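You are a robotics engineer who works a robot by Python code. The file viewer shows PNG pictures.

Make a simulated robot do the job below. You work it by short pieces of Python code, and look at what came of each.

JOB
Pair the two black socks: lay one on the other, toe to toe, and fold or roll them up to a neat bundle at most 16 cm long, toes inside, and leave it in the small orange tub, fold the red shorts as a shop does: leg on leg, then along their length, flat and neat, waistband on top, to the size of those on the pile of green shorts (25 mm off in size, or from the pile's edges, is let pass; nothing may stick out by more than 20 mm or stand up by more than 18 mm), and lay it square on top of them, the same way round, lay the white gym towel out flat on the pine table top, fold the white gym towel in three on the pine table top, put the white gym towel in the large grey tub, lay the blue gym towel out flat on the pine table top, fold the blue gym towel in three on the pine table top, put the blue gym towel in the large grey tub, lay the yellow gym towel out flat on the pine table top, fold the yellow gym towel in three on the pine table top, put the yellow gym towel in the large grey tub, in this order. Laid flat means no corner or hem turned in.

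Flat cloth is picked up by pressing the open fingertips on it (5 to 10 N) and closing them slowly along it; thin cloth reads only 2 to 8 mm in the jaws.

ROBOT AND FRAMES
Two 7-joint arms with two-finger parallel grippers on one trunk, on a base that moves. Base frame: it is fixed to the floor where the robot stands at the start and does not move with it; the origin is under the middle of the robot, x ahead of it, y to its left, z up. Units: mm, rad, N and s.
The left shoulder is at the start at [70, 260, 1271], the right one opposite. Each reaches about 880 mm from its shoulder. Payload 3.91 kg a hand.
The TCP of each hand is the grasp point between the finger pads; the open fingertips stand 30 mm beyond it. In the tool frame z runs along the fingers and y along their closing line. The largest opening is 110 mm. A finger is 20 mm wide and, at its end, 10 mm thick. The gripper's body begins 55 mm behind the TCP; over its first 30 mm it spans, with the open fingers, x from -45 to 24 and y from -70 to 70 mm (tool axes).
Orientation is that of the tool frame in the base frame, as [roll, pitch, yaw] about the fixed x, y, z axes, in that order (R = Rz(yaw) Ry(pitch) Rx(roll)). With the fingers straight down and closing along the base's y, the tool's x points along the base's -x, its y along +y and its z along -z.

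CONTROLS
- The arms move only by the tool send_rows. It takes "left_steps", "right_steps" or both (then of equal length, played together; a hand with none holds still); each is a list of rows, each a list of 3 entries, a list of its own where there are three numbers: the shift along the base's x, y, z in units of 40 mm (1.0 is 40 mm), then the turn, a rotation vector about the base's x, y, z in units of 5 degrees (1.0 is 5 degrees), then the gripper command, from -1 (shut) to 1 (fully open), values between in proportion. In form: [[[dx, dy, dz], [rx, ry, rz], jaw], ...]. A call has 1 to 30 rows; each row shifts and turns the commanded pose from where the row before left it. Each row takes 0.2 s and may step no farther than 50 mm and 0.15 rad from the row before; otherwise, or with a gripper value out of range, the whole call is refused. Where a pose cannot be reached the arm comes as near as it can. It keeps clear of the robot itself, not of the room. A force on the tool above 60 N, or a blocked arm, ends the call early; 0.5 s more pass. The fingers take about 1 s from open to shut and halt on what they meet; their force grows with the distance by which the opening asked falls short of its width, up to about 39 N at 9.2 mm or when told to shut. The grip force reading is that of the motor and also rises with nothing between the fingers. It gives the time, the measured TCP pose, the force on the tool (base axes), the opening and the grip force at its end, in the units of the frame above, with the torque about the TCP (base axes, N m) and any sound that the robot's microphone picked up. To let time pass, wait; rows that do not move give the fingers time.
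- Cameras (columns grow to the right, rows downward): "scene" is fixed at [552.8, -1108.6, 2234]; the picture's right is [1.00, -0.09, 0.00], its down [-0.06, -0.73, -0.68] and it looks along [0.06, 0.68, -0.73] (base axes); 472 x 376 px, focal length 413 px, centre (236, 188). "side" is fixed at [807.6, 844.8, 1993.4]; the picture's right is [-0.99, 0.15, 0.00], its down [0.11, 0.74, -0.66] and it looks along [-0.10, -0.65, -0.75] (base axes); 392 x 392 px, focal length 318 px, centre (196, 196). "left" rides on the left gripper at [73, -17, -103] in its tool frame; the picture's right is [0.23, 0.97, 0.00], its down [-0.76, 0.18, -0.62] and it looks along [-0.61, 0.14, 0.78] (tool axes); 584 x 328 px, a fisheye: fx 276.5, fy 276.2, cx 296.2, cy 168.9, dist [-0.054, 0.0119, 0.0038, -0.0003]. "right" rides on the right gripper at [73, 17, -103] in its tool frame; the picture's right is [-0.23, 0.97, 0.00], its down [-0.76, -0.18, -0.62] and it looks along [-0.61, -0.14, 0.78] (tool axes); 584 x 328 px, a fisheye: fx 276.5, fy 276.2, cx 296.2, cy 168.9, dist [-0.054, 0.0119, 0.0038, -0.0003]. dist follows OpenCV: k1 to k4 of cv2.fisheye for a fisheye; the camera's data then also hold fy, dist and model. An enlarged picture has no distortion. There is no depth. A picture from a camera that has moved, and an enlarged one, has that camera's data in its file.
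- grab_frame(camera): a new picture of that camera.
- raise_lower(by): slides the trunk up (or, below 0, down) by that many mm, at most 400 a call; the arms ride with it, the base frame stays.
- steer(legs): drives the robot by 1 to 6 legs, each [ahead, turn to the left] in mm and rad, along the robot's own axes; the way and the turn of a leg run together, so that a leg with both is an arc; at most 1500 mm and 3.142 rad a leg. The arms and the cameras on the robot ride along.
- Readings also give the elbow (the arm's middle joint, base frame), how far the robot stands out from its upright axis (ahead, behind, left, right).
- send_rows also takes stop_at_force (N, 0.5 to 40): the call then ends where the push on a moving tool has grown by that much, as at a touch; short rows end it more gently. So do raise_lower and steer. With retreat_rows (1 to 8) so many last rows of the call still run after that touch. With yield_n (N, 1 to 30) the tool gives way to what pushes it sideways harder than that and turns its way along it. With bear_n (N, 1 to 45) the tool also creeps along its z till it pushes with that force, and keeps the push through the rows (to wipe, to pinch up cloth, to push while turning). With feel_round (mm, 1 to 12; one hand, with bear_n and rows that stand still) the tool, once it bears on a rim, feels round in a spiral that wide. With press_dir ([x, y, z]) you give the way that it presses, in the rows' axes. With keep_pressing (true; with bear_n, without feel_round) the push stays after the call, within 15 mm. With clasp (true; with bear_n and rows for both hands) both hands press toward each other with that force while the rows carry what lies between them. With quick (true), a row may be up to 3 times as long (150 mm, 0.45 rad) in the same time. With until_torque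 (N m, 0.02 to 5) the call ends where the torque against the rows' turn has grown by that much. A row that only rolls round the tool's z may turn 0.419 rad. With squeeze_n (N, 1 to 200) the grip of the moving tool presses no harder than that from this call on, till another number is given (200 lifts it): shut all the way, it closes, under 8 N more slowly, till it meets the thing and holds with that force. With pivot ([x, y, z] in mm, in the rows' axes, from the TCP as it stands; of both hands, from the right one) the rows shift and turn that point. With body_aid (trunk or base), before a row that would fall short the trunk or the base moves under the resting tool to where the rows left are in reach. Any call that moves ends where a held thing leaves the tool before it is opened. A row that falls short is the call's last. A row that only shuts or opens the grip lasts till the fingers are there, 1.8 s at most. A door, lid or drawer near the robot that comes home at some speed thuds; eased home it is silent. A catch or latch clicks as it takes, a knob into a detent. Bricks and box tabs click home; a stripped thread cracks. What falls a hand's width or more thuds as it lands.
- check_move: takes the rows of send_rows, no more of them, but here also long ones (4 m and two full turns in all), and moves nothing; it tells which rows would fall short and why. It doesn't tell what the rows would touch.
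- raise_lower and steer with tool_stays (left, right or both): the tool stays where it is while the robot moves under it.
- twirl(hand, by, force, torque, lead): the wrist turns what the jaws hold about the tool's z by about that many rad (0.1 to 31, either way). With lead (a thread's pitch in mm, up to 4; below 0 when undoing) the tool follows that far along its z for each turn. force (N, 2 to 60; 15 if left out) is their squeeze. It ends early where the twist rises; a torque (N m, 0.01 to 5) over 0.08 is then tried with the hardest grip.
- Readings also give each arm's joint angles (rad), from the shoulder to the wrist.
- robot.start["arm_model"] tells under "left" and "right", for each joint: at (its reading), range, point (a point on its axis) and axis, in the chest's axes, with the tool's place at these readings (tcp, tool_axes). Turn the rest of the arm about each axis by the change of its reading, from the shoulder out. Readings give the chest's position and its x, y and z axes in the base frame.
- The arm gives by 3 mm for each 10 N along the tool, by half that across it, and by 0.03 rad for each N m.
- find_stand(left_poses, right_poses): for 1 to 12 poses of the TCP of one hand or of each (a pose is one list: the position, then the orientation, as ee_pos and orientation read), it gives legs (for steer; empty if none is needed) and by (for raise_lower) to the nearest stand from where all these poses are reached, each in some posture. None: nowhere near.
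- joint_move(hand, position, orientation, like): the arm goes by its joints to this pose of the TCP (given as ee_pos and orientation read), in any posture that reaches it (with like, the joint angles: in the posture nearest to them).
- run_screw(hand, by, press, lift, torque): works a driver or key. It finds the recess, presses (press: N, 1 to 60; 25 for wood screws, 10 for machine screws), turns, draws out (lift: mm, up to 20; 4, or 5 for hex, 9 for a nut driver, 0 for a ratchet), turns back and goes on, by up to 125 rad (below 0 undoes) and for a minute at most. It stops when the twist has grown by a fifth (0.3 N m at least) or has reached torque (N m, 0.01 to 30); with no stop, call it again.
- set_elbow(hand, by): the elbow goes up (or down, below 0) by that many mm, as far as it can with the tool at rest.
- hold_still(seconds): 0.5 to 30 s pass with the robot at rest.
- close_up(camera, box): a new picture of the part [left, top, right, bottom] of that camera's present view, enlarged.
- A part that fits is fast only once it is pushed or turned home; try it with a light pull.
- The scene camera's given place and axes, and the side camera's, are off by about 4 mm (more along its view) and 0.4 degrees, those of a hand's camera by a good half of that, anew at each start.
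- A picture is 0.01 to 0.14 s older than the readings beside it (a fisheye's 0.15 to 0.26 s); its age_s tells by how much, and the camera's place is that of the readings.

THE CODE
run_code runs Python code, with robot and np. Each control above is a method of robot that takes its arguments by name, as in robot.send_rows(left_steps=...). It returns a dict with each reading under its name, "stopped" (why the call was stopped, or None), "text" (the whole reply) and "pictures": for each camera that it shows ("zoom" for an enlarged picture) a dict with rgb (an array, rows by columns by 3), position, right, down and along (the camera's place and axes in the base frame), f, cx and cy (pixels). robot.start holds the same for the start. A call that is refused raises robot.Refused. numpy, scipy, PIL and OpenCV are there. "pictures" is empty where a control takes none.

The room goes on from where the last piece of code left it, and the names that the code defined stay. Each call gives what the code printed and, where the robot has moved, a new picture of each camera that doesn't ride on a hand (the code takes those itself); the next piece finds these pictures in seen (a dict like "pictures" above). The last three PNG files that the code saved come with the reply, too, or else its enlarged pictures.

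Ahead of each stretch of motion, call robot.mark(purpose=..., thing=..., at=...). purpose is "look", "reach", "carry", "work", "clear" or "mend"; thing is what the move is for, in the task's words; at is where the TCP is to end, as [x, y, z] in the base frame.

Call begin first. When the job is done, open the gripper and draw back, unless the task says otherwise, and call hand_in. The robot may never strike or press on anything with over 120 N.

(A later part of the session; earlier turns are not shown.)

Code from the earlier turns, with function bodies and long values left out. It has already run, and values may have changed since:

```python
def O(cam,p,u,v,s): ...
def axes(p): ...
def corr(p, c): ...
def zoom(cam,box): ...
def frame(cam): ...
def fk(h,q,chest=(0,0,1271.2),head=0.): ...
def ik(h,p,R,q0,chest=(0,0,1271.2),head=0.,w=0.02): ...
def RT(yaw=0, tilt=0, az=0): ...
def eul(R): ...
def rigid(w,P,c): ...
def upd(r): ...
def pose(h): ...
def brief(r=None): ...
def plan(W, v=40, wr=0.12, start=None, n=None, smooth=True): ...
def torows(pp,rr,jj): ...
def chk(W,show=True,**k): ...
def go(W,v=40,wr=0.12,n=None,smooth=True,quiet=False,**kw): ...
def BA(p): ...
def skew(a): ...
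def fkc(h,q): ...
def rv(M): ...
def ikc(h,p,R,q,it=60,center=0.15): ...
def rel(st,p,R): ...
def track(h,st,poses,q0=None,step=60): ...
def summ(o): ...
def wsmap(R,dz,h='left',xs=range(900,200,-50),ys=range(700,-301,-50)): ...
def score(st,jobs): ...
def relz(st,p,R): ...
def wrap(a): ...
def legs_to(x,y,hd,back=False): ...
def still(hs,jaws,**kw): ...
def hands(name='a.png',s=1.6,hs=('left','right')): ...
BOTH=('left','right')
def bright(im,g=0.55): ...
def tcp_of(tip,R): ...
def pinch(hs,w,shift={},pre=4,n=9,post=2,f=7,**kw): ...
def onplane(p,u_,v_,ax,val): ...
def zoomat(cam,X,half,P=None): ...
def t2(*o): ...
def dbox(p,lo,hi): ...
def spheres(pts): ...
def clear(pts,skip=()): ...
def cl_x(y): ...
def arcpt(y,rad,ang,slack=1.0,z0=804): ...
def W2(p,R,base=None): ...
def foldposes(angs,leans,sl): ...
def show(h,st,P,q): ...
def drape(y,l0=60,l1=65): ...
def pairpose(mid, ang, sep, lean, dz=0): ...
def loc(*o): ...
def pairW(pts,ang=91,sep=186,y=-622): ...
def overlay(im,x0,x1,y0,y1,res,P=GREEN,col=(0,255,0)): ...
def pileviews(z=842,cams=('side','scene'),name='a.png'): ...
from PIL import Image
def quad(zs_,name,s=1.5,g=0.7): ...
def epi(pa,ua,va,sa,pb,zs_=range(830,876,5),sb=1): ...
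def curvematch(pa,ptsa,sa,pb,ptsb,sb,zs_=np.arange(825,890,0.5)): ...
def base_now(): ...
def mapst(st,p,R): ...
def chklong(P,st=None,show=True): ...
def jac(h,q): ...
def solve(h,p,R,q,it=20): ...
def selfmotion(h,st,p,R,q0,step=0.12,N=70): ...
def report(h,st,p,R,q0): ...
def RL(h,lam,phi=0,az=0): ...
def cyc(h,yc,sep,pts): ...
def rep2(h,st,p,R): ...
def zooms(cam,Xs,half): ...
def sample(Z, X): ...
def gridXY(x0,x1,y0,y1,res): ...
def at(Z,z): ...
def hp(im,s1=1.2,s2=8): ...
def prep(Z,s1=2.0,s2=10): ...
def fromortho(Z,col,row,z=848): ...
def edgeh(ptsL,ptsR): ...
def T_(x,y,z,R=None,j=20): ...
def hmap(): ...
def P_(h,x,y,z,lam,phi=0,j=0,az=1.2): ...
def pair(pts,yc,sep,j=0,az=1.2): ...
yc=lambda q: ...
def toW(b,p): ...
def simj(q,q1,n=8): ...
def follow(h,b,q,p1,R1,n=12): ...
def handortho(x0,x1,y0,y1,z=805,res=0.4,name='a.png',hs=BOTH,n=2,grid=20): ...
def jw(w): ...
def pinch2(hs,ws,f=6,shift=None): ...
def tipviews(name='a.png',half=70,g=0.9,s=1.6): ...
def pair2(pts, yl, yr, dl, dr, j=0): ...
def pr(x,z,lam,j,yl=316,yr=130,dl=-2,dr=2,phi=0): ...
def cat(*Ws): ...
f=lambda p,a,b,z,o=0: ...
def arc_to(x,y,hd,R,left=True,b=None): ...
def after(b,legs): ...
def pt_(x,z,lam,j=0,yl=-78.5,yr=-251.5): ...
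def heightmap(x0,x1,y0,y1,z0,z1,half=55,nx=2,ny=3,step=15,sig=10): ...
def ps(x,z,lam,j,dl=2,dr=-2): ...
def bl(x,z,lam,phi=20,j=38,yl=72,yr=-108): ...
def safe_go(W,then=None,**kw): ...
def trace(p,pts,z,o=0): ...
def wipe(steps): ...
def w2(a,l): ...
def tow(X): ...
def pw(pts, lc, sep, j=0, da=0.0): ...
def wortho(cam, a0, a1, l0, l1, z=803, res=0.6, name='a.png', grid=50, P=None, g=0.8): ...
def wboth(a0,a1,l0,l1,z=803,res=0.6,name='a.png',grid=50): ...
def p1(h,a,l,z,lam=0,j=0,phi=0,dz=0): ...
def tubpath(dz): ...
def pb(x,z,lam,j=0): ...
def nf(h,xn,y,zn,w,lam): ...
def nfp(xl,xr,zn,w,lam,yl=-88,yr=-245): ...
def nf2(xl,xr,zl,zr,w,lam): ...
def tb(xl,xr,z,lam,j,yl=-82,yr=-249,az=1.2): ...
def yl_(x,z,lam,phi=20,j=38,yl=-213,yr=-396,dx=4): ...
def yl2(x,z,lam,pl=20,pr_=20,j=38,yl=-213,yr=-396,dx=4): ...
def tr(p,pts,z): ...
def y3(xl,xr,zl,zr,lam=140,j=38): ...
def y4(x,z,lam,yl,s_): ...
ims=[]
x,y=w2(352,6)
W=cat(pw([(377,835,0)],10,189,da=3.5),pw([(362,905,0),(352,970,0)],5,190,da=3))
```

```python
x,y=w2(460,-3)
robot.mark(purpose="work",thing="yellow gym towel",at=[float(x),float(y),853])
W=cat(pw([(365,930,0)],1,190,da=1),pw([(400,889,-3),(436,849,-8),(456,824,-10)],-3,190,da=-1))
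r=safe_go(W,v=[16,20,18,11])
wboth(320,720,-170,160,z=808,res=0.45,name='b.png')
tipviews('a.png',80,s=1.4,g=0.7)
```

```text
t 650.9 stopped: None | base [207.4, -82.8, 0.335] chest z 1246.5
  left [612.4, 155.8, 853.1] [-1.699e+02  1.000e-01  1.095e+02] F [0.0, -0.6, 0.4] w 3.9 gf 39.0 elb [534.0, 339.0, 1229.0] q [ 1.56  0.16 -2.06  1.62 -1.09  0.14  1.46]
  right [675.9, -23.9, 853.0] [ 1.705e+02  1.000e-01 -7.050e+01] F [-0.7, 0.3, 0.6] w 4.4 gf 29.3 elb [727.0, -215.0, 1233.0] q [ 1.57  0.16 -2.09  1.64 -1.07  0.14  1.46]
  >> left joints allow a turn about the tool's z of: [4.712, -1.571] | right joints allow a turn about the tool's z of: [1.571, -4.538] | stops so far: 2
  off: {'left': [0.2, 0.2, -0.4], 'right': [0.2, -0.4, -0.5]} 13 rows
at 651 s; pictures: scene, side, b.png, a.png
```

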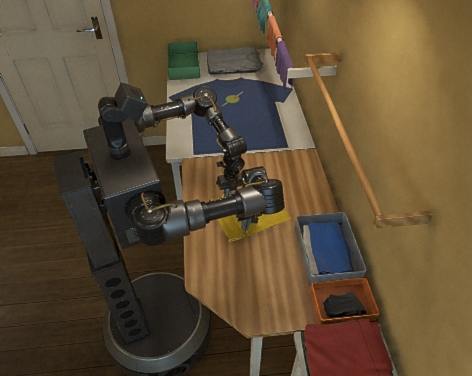

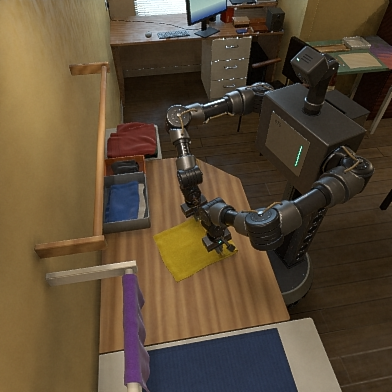

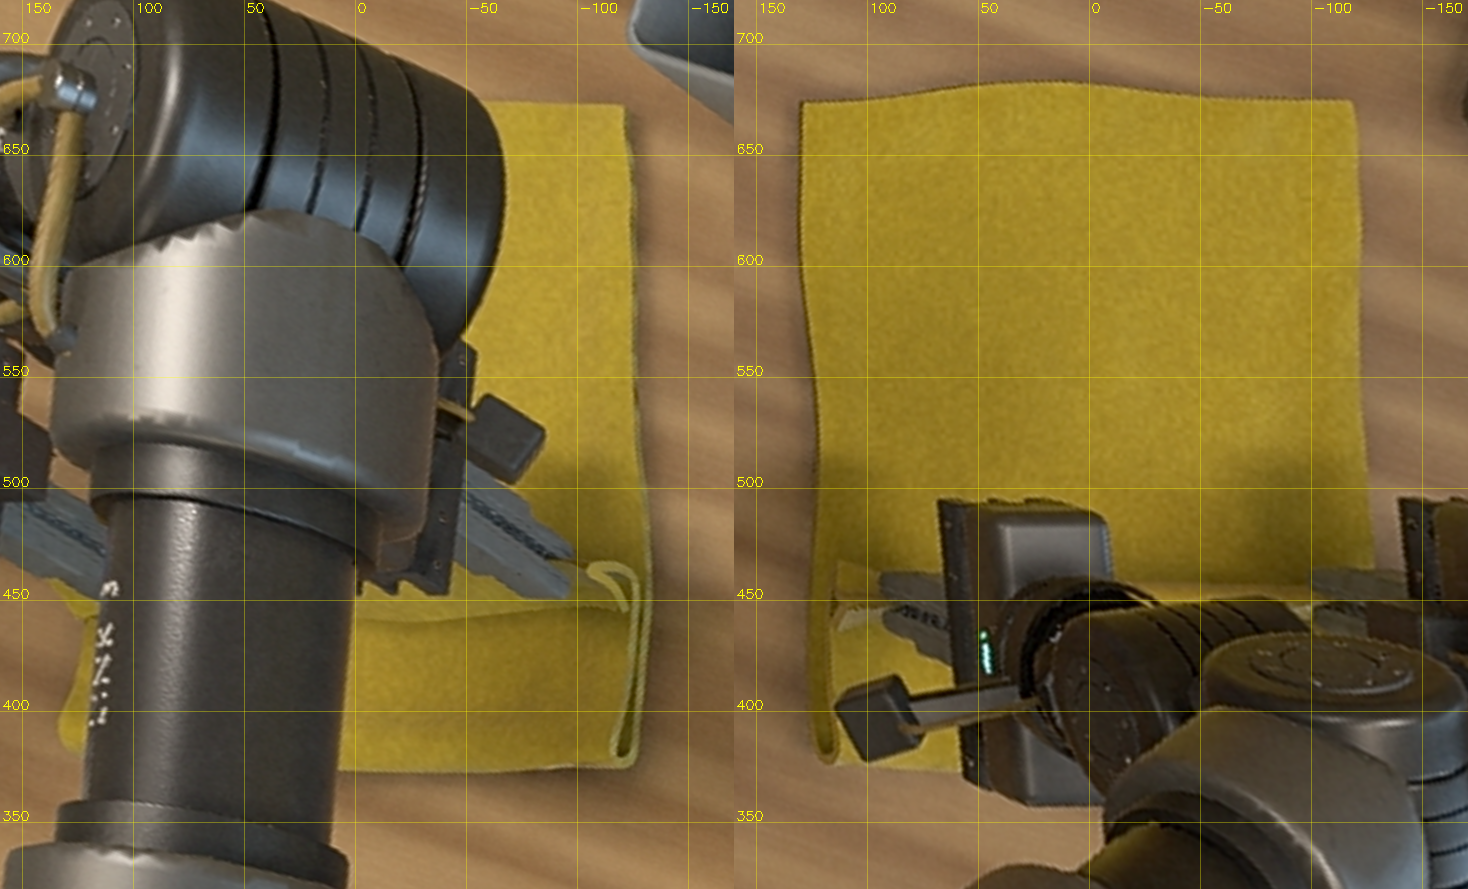

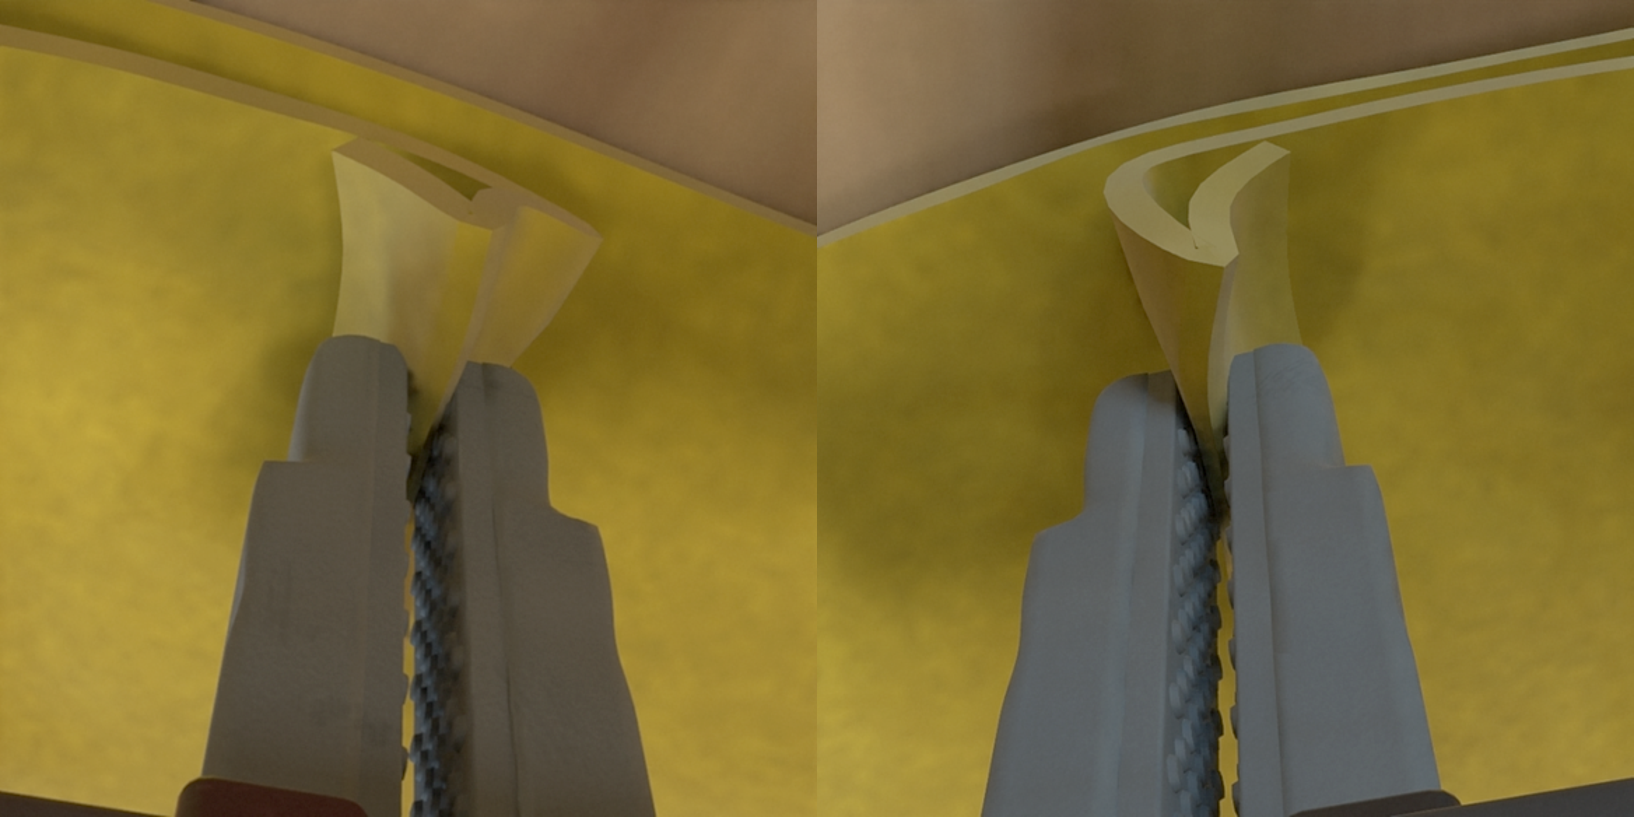

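```python
x,y=w2(463,-3)
robot.mark(purpose="clear",thing="yellow gym towel",at=[float(x),float(y),856])
W=pw([(460,825,-8,0,30),(463,826,0,0,78)],-3,190,da=-1)
r=go(W,n=[2,4],smooth=False)
wboth(320,720,-170,160,z=810,res=0.45,name='b.png')
tipviews('a.png',95,s=1.4,g=0.7)
```

```text
t 652.6 stopped: None | base [207.4, -82.8, 0.335] chest z 1249.6
  left [613.4, 156.2, 856.0] [-179.8    0.   109.5] F [-0.1, -0.1, 0.3] w 78.0 gf 0.0 elb [532.0, 344.0, 1235.0] q [ 1.57  0.18 -2.07  1.76 -1.08 -0.08  1.57]
  right [677.0, -23.1, 856.3] [179.8   0.  -70.6] F [-0.6, -0.1, 0.6] w 77.7 gf 0.0 elb [728.0, -218.0, 1241.0] q [ 1.59  0.17 -2.1   1.76 -1.05 -0.08  1.57]
  >> left joints allow a turn about the tool's z of: [4.712, -1.396] | right joints allow a turn about the tool's z of: [1.571, -4.712] | stops so far: 2
  off: {'left': [-0.5, 0.1, 0.0], 'right': [-0.4, -0.1, 0.3]} 6 rows
at 653 s; pictures: scene, side, b.png, a.png
```

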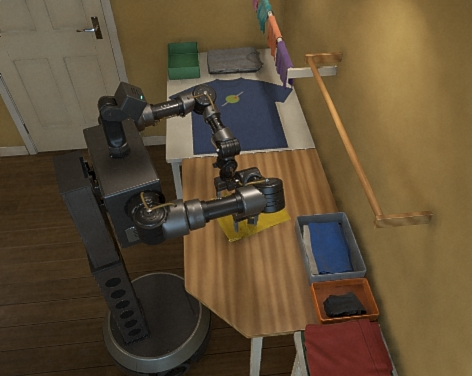

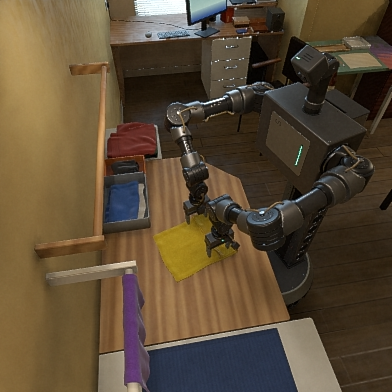

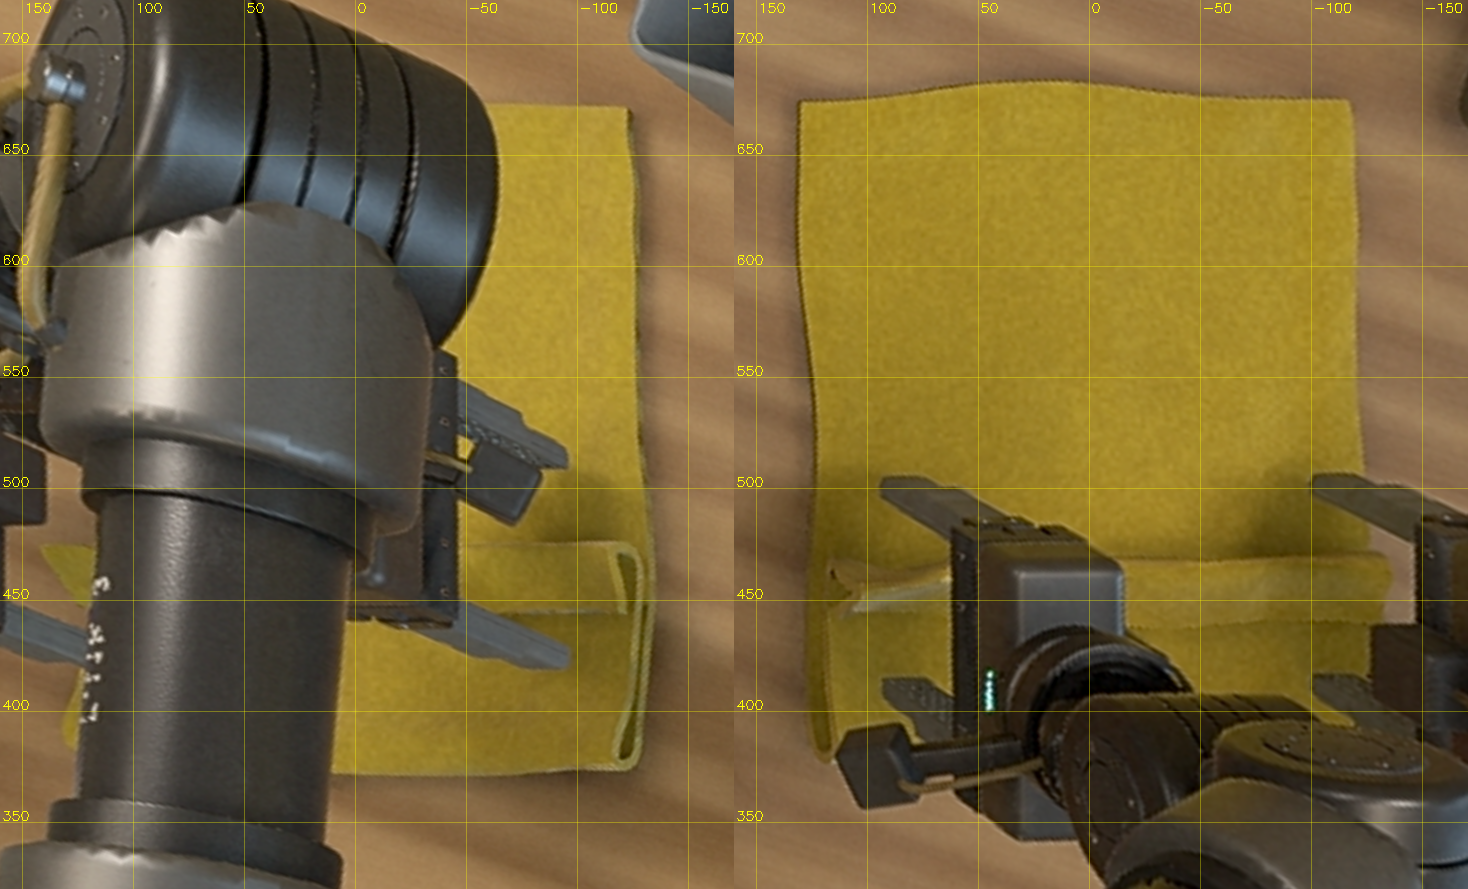

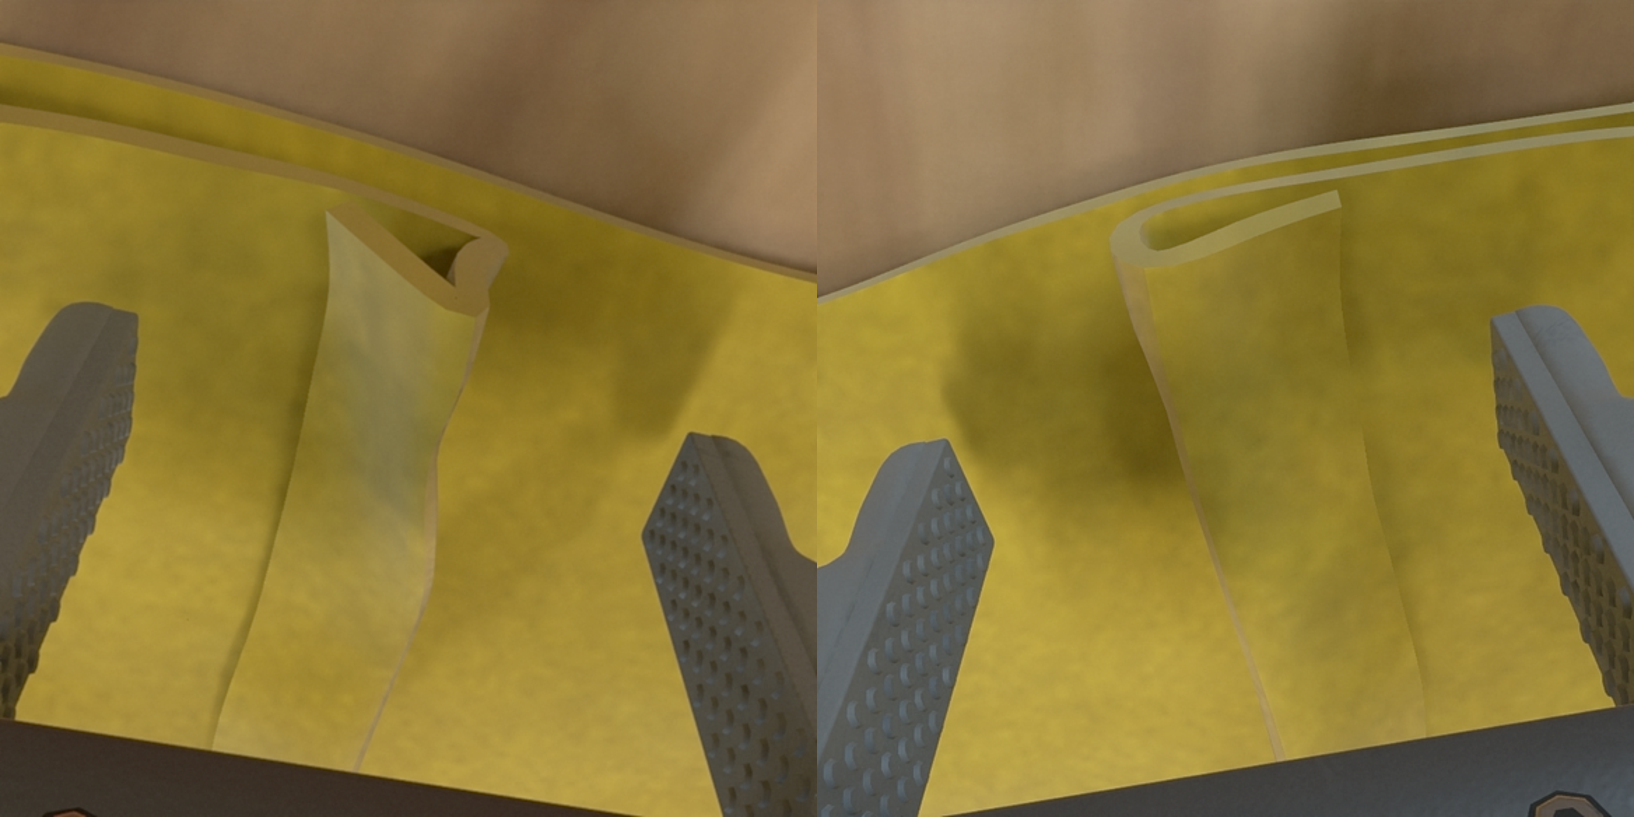

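```python
x,y=w2(646,2)
robot.mark(purpose="work",thing="yellow gym towel",at=[float(x),float(y),872])
W=cat(pw([(467,815.6,6,0,78),(556,816,6,0,78)],-3,186,da=0),pw([(600,848,3,0,62),(645,842,0,0,42)],2.5,193,da=0))
r=safe_go(W,n=[2,9,3,3],smooth=False)
wboth(320,720,-170,160,z=808,res=0.45,name='b.png')
ims=[]
for h,l0,l1 in (('left',40,150),('right',-145,-35)):
    ims.append(wortho(h,480,700,l0,l1,z=806,res=0.25,name=None,grid=10,P=frame(h),g=0.8))
Image.fromarray(np.hstack(ims)).save('a.png')
```

```text
t 656.5 stopped: None | base [207.4, -82.8, 0.335] chest z 1249.6
  left [784.8, 223.0, 871.5] [ 1.798e+02 -1.000e-01  1.092e+02] F [0.2, -0.2, 0.5] w 42.1 gf 0.1 elb [559.0, 261.0, 1223.0] q [ 1.55 -0.06 -2.21  0.8  -1.06  0.41  0.98]
  right [847.7, 41.5, 870.7] [ 1.798e+02 -1.000e-01 -7.060e+01] F [-0.5, 0.1, 0.8] w 41.9 gf 0.0 elb [692.0, -127.0, 1222.0] q [ 1.55 -0.1  -2.25  0.77 -1.05  0.45  1.  ]
  >> left joints allow a turn about the tool's z of: [4.189, -2.618] | right joints allow a turn about the tool's z of: [2.618, -4.189] | stops so far: 2
  off: {'left': [0.8, 0.2, -0.5], 'right': [0.3, 1.0, -1.3]} 17 rows
at 657 s; pictures: scene, side, b.png, a.png
```

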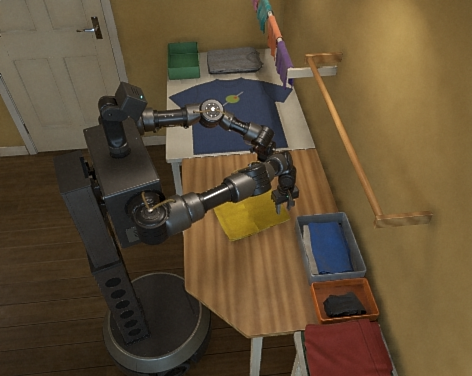

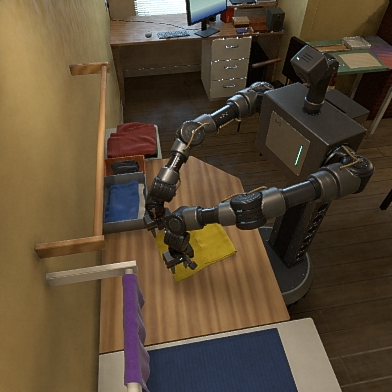

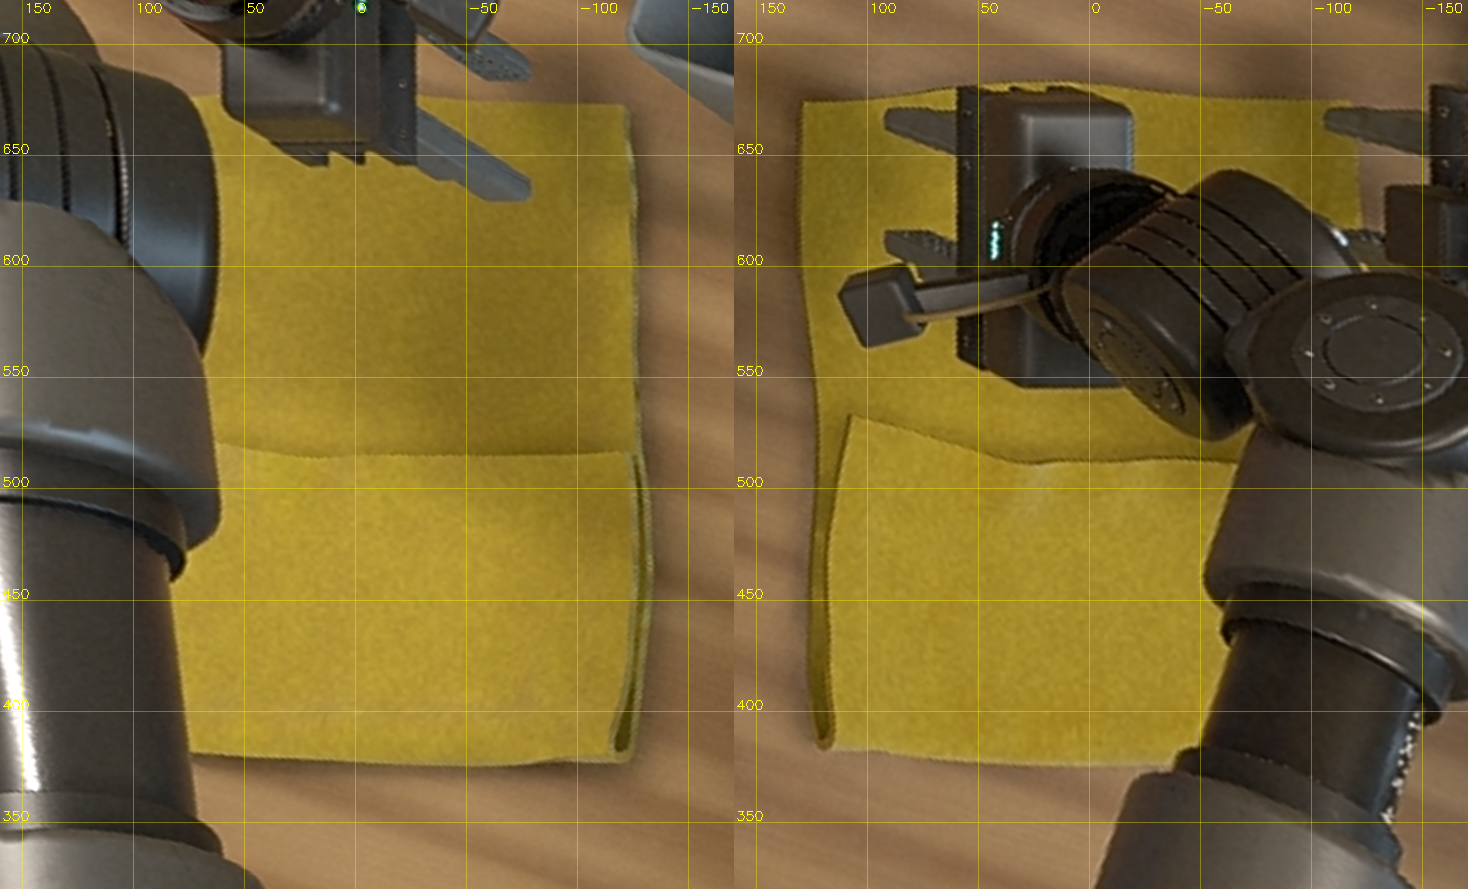

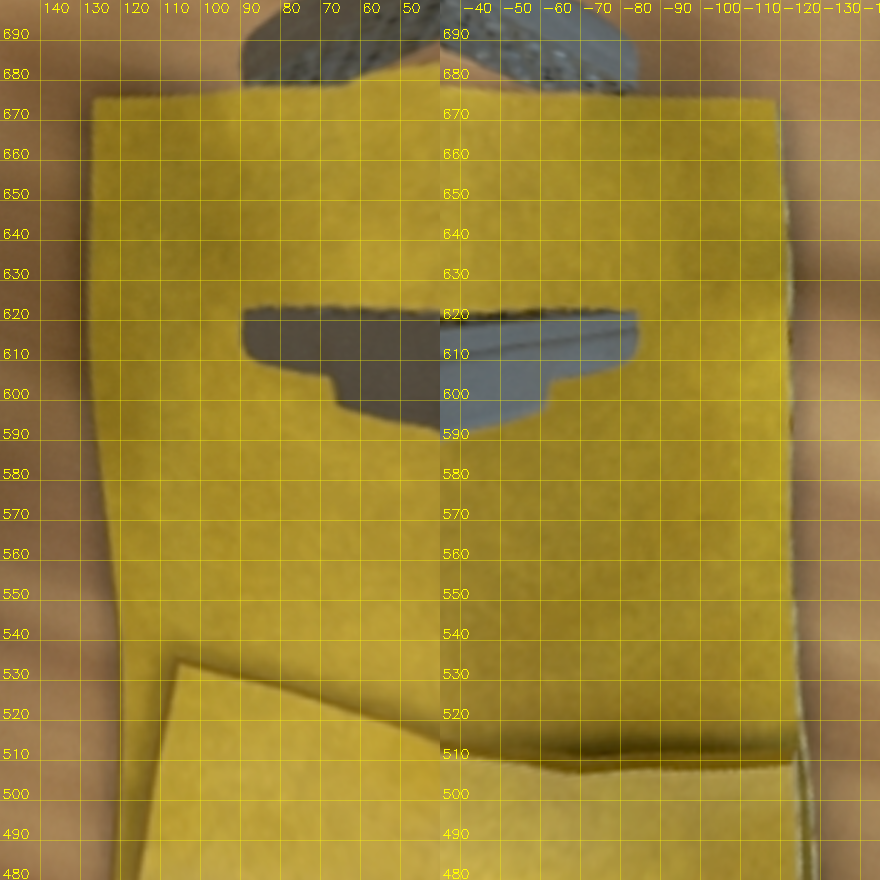

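```python
x,y=w2(649,3)
robot.mark(purpose="reach",thing="yellow gym towel",at=[float(x),float(y),836])
W=pw([(649,816,0,0,42),(649,806,0,0,42)],3,194,da=0.5)
r=safe_go(W,n=[2,1],quiet=True)
pinch2(BOTH,[42,42,42,34,26,18,0,0],f=7)
tipviews('a.png',70,s=1.4,g=0.7)
wboth(320,720,-170,160,z=808,res=0.45,name='b.png')
```

```text
t 661.1 stopped: None | base [207.4, -82.8, 0.335] chest z 1248.2
  left [786.6, 224.6, 833.4] [179.7   0.2 109. ] F [-0.7, -0.5, 7.7] w 4.4 gf 29.9 elb [558.0, 242.0, 1187.0] q [ 1.46 -0.12 -2.27  0.65 -1.02  0.45  0.93]
  right [849.7, 41.3, 833.6] [-1.799e+02  1.000e-01 -7.120e+01] F [-1.9, -0.4, 6.4] w 4.4 gf 23.6 elb [678.0, -112.0, 1182.0] q [ 1.44 -0.15 -2.26  0.59 -1.05  0.46  0.92]
  >> left joints allow a turn about the tool's z of: [4.189, -2.443] | right joints allow a turn about the tool's z of: [2.269, -4.189] | stops so far: 2
at 661 s; pictures: scene, side, a.png, b.png
```

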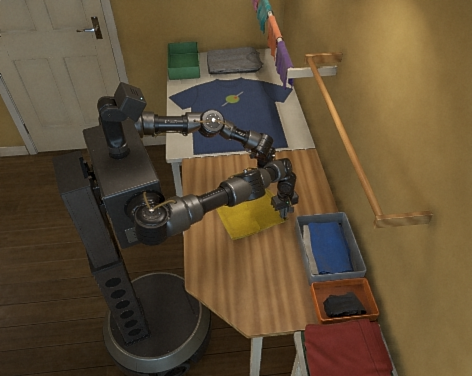

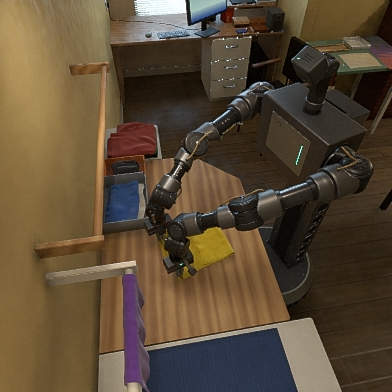

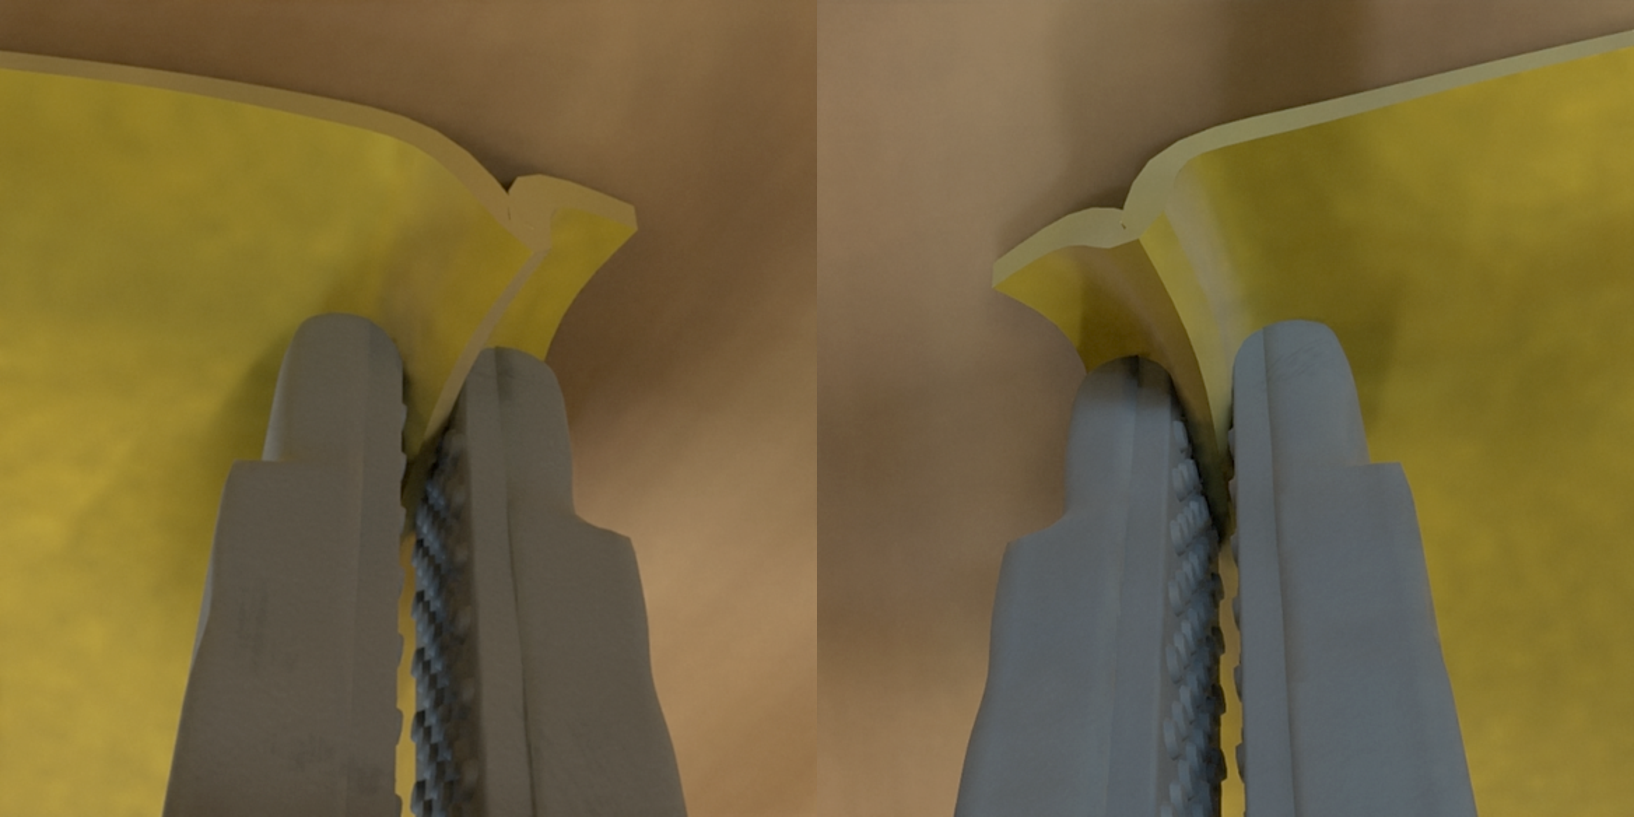

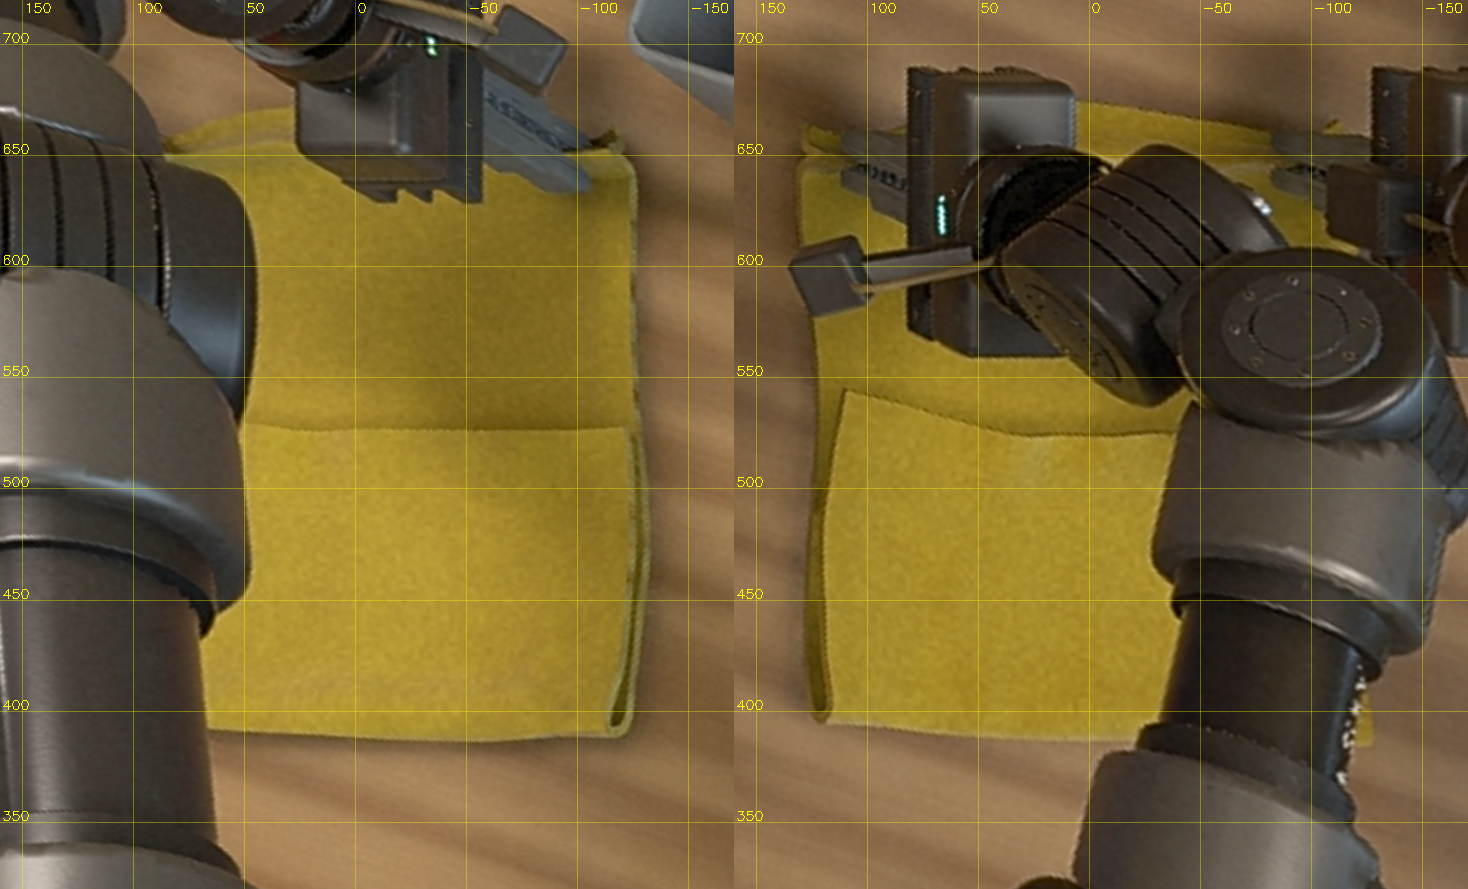

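```python
x,y=w2(454,-1)
robot.mark(purpose="work",thing="yellow gym towel",at=[float(x),float(y),859])
W=cat(pw([(640,844,0),(612,888,1)],3,194,da=2),pw([(564,911,3)],1,194,da=10),pw([(514,902,6)],0,193,da=18),pw([(478,870,8),(459,832,10)],-1.5,192,da=25))
r=safe_go(W,v=[14,18,20,20,18,14])
wboth(320,620,-170,160,z=812,res=0.42,name='b.png')
tipviews('a.png',80,s=1.4,g=0.7)
```

```text
t 665.3 stopped: None | base [207.4, -82.8, 0.335] chest z 1248.4
  left [616.9, 160.8, 857.6] [170.4   0.  102.1] F [0.1, -0.3, 0.4] w 4.2 gf 28.4 elb [527.0, 354.0, 1229.0] q [ 1.56  0.2  -2.06  1.87 -1.09 -0.32  1.51]
  right [657.3, -29.1, 857.8] [-170.    -0.3  -78. ] F [-0.9, 0.8, 0.6] w 3.9 gf 38.9 elb [726.0, -212.0, 1227.0] q [ 1.55  0.15 -2.06  1.93 -1.18 -0.35  1.88]
  >> left joints allow a turn about the tool's z of: [4.538, -1.571] | right joints allow a turn about the tool's z of: [1.047, -5.061] | stops so far: 2
  off: {'left': [0.4, 0.4, -3.9], 'right': [1.3, 0.0, -3.7]} 19 rows
at 665 s; pictures: scene, side, b.png, a.png
```

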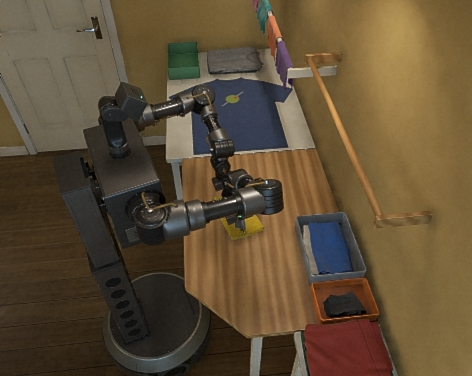

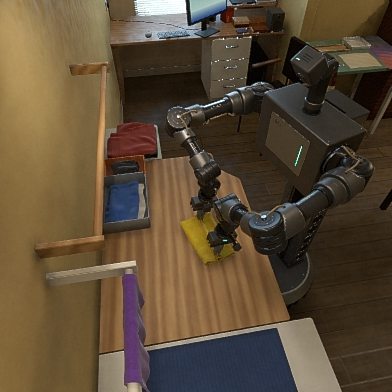

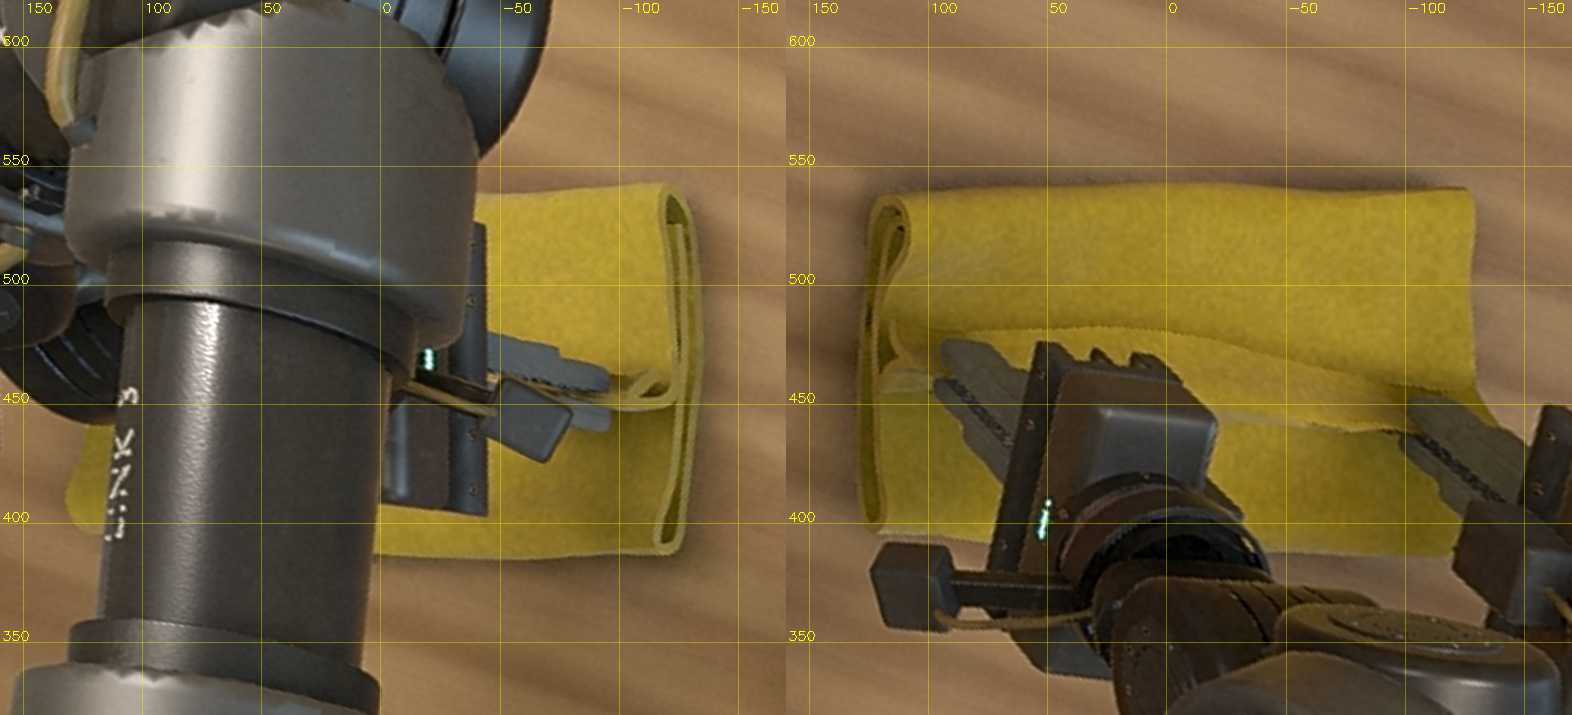

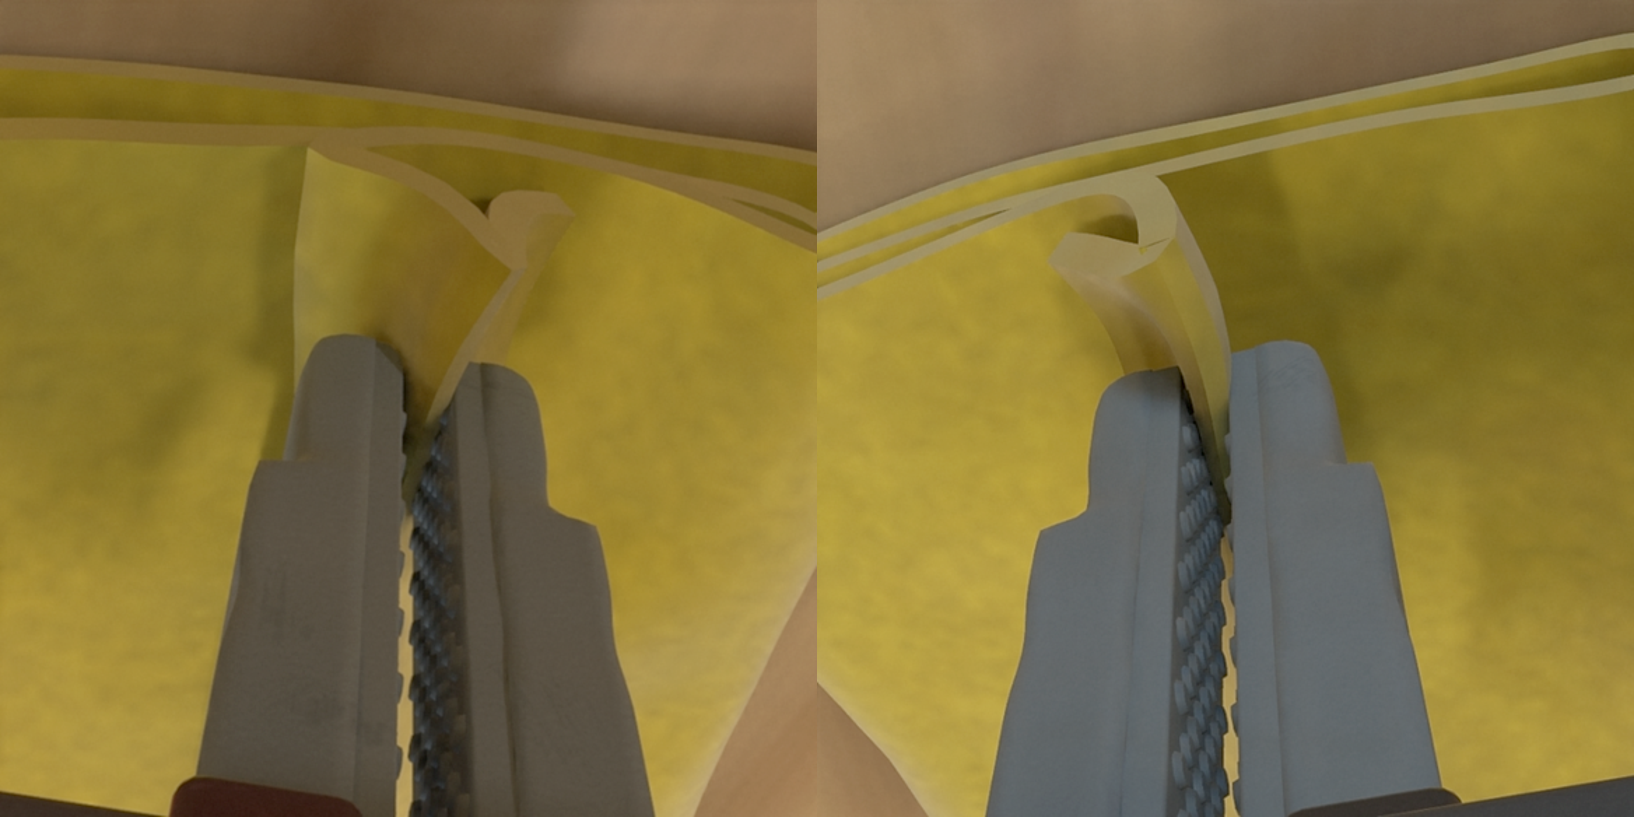

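```python
x,y=w2(457,-1.5)
robot.mark(purpose="clear",thing="yellow gym towel",at=[float(x),float(y),862])
W=pw([(456,830,8,0,30),(456,833,1,0,78)],-1.5,190,da=22)
r=go(W,n=[2,4],smooth=False)
wboth(320,620,-170,160,z=818,res=0.42,name='b.png')
ims=[]
for h,l0,l1 in (('left',20,150),('right',-145,-15)):
    ims.append(wortho(h,375,555,l0,l1,z=822,res=0.22,name=None,grid=10,P=frame(h),g=0.9))
Image.fromarray(np.hstack(ims)).save('a.png')
tipviews('c.png',95,s=1.3,g=0.8)
```

```text
t 666.9 stopped: None | base [207.4, -82.8, 0.335] chest z 1248.4
  left [617.7, 159.6, 862.9] [178.8   0.2 102.2] F [0.1, -0.1, 0.3] w 77.5 gf 0.0 elb [528.0, 351.0, 1233.0] q [ 1.57  0.2  -2.02  1.77 -1.12 -0.11  1.43]
  right [658.8, -27.8, 862.8] [-178.9    0.3  -77.6] F [-0.5, 0.0, 0.5] w 78.0 gf 0.1 elb [730.0, -228.0, 1229.0] q [ 1.55  0.2  -2.01  1.85 -1.14 -0.16  1.75]
  >> left joints allow a turn about the tool's z of: [4.538, -1.571] | right joints allow a turn about the tool's z of: [1.222, -4.887] | stops so far: 2
  off: {'left': [0.5, 0.7, -0.1], 'right': [-0.1, -0.1, -0.2]} 6 rows
at 667 s; pictures: scene, side, b.png, a.png, c.png
```

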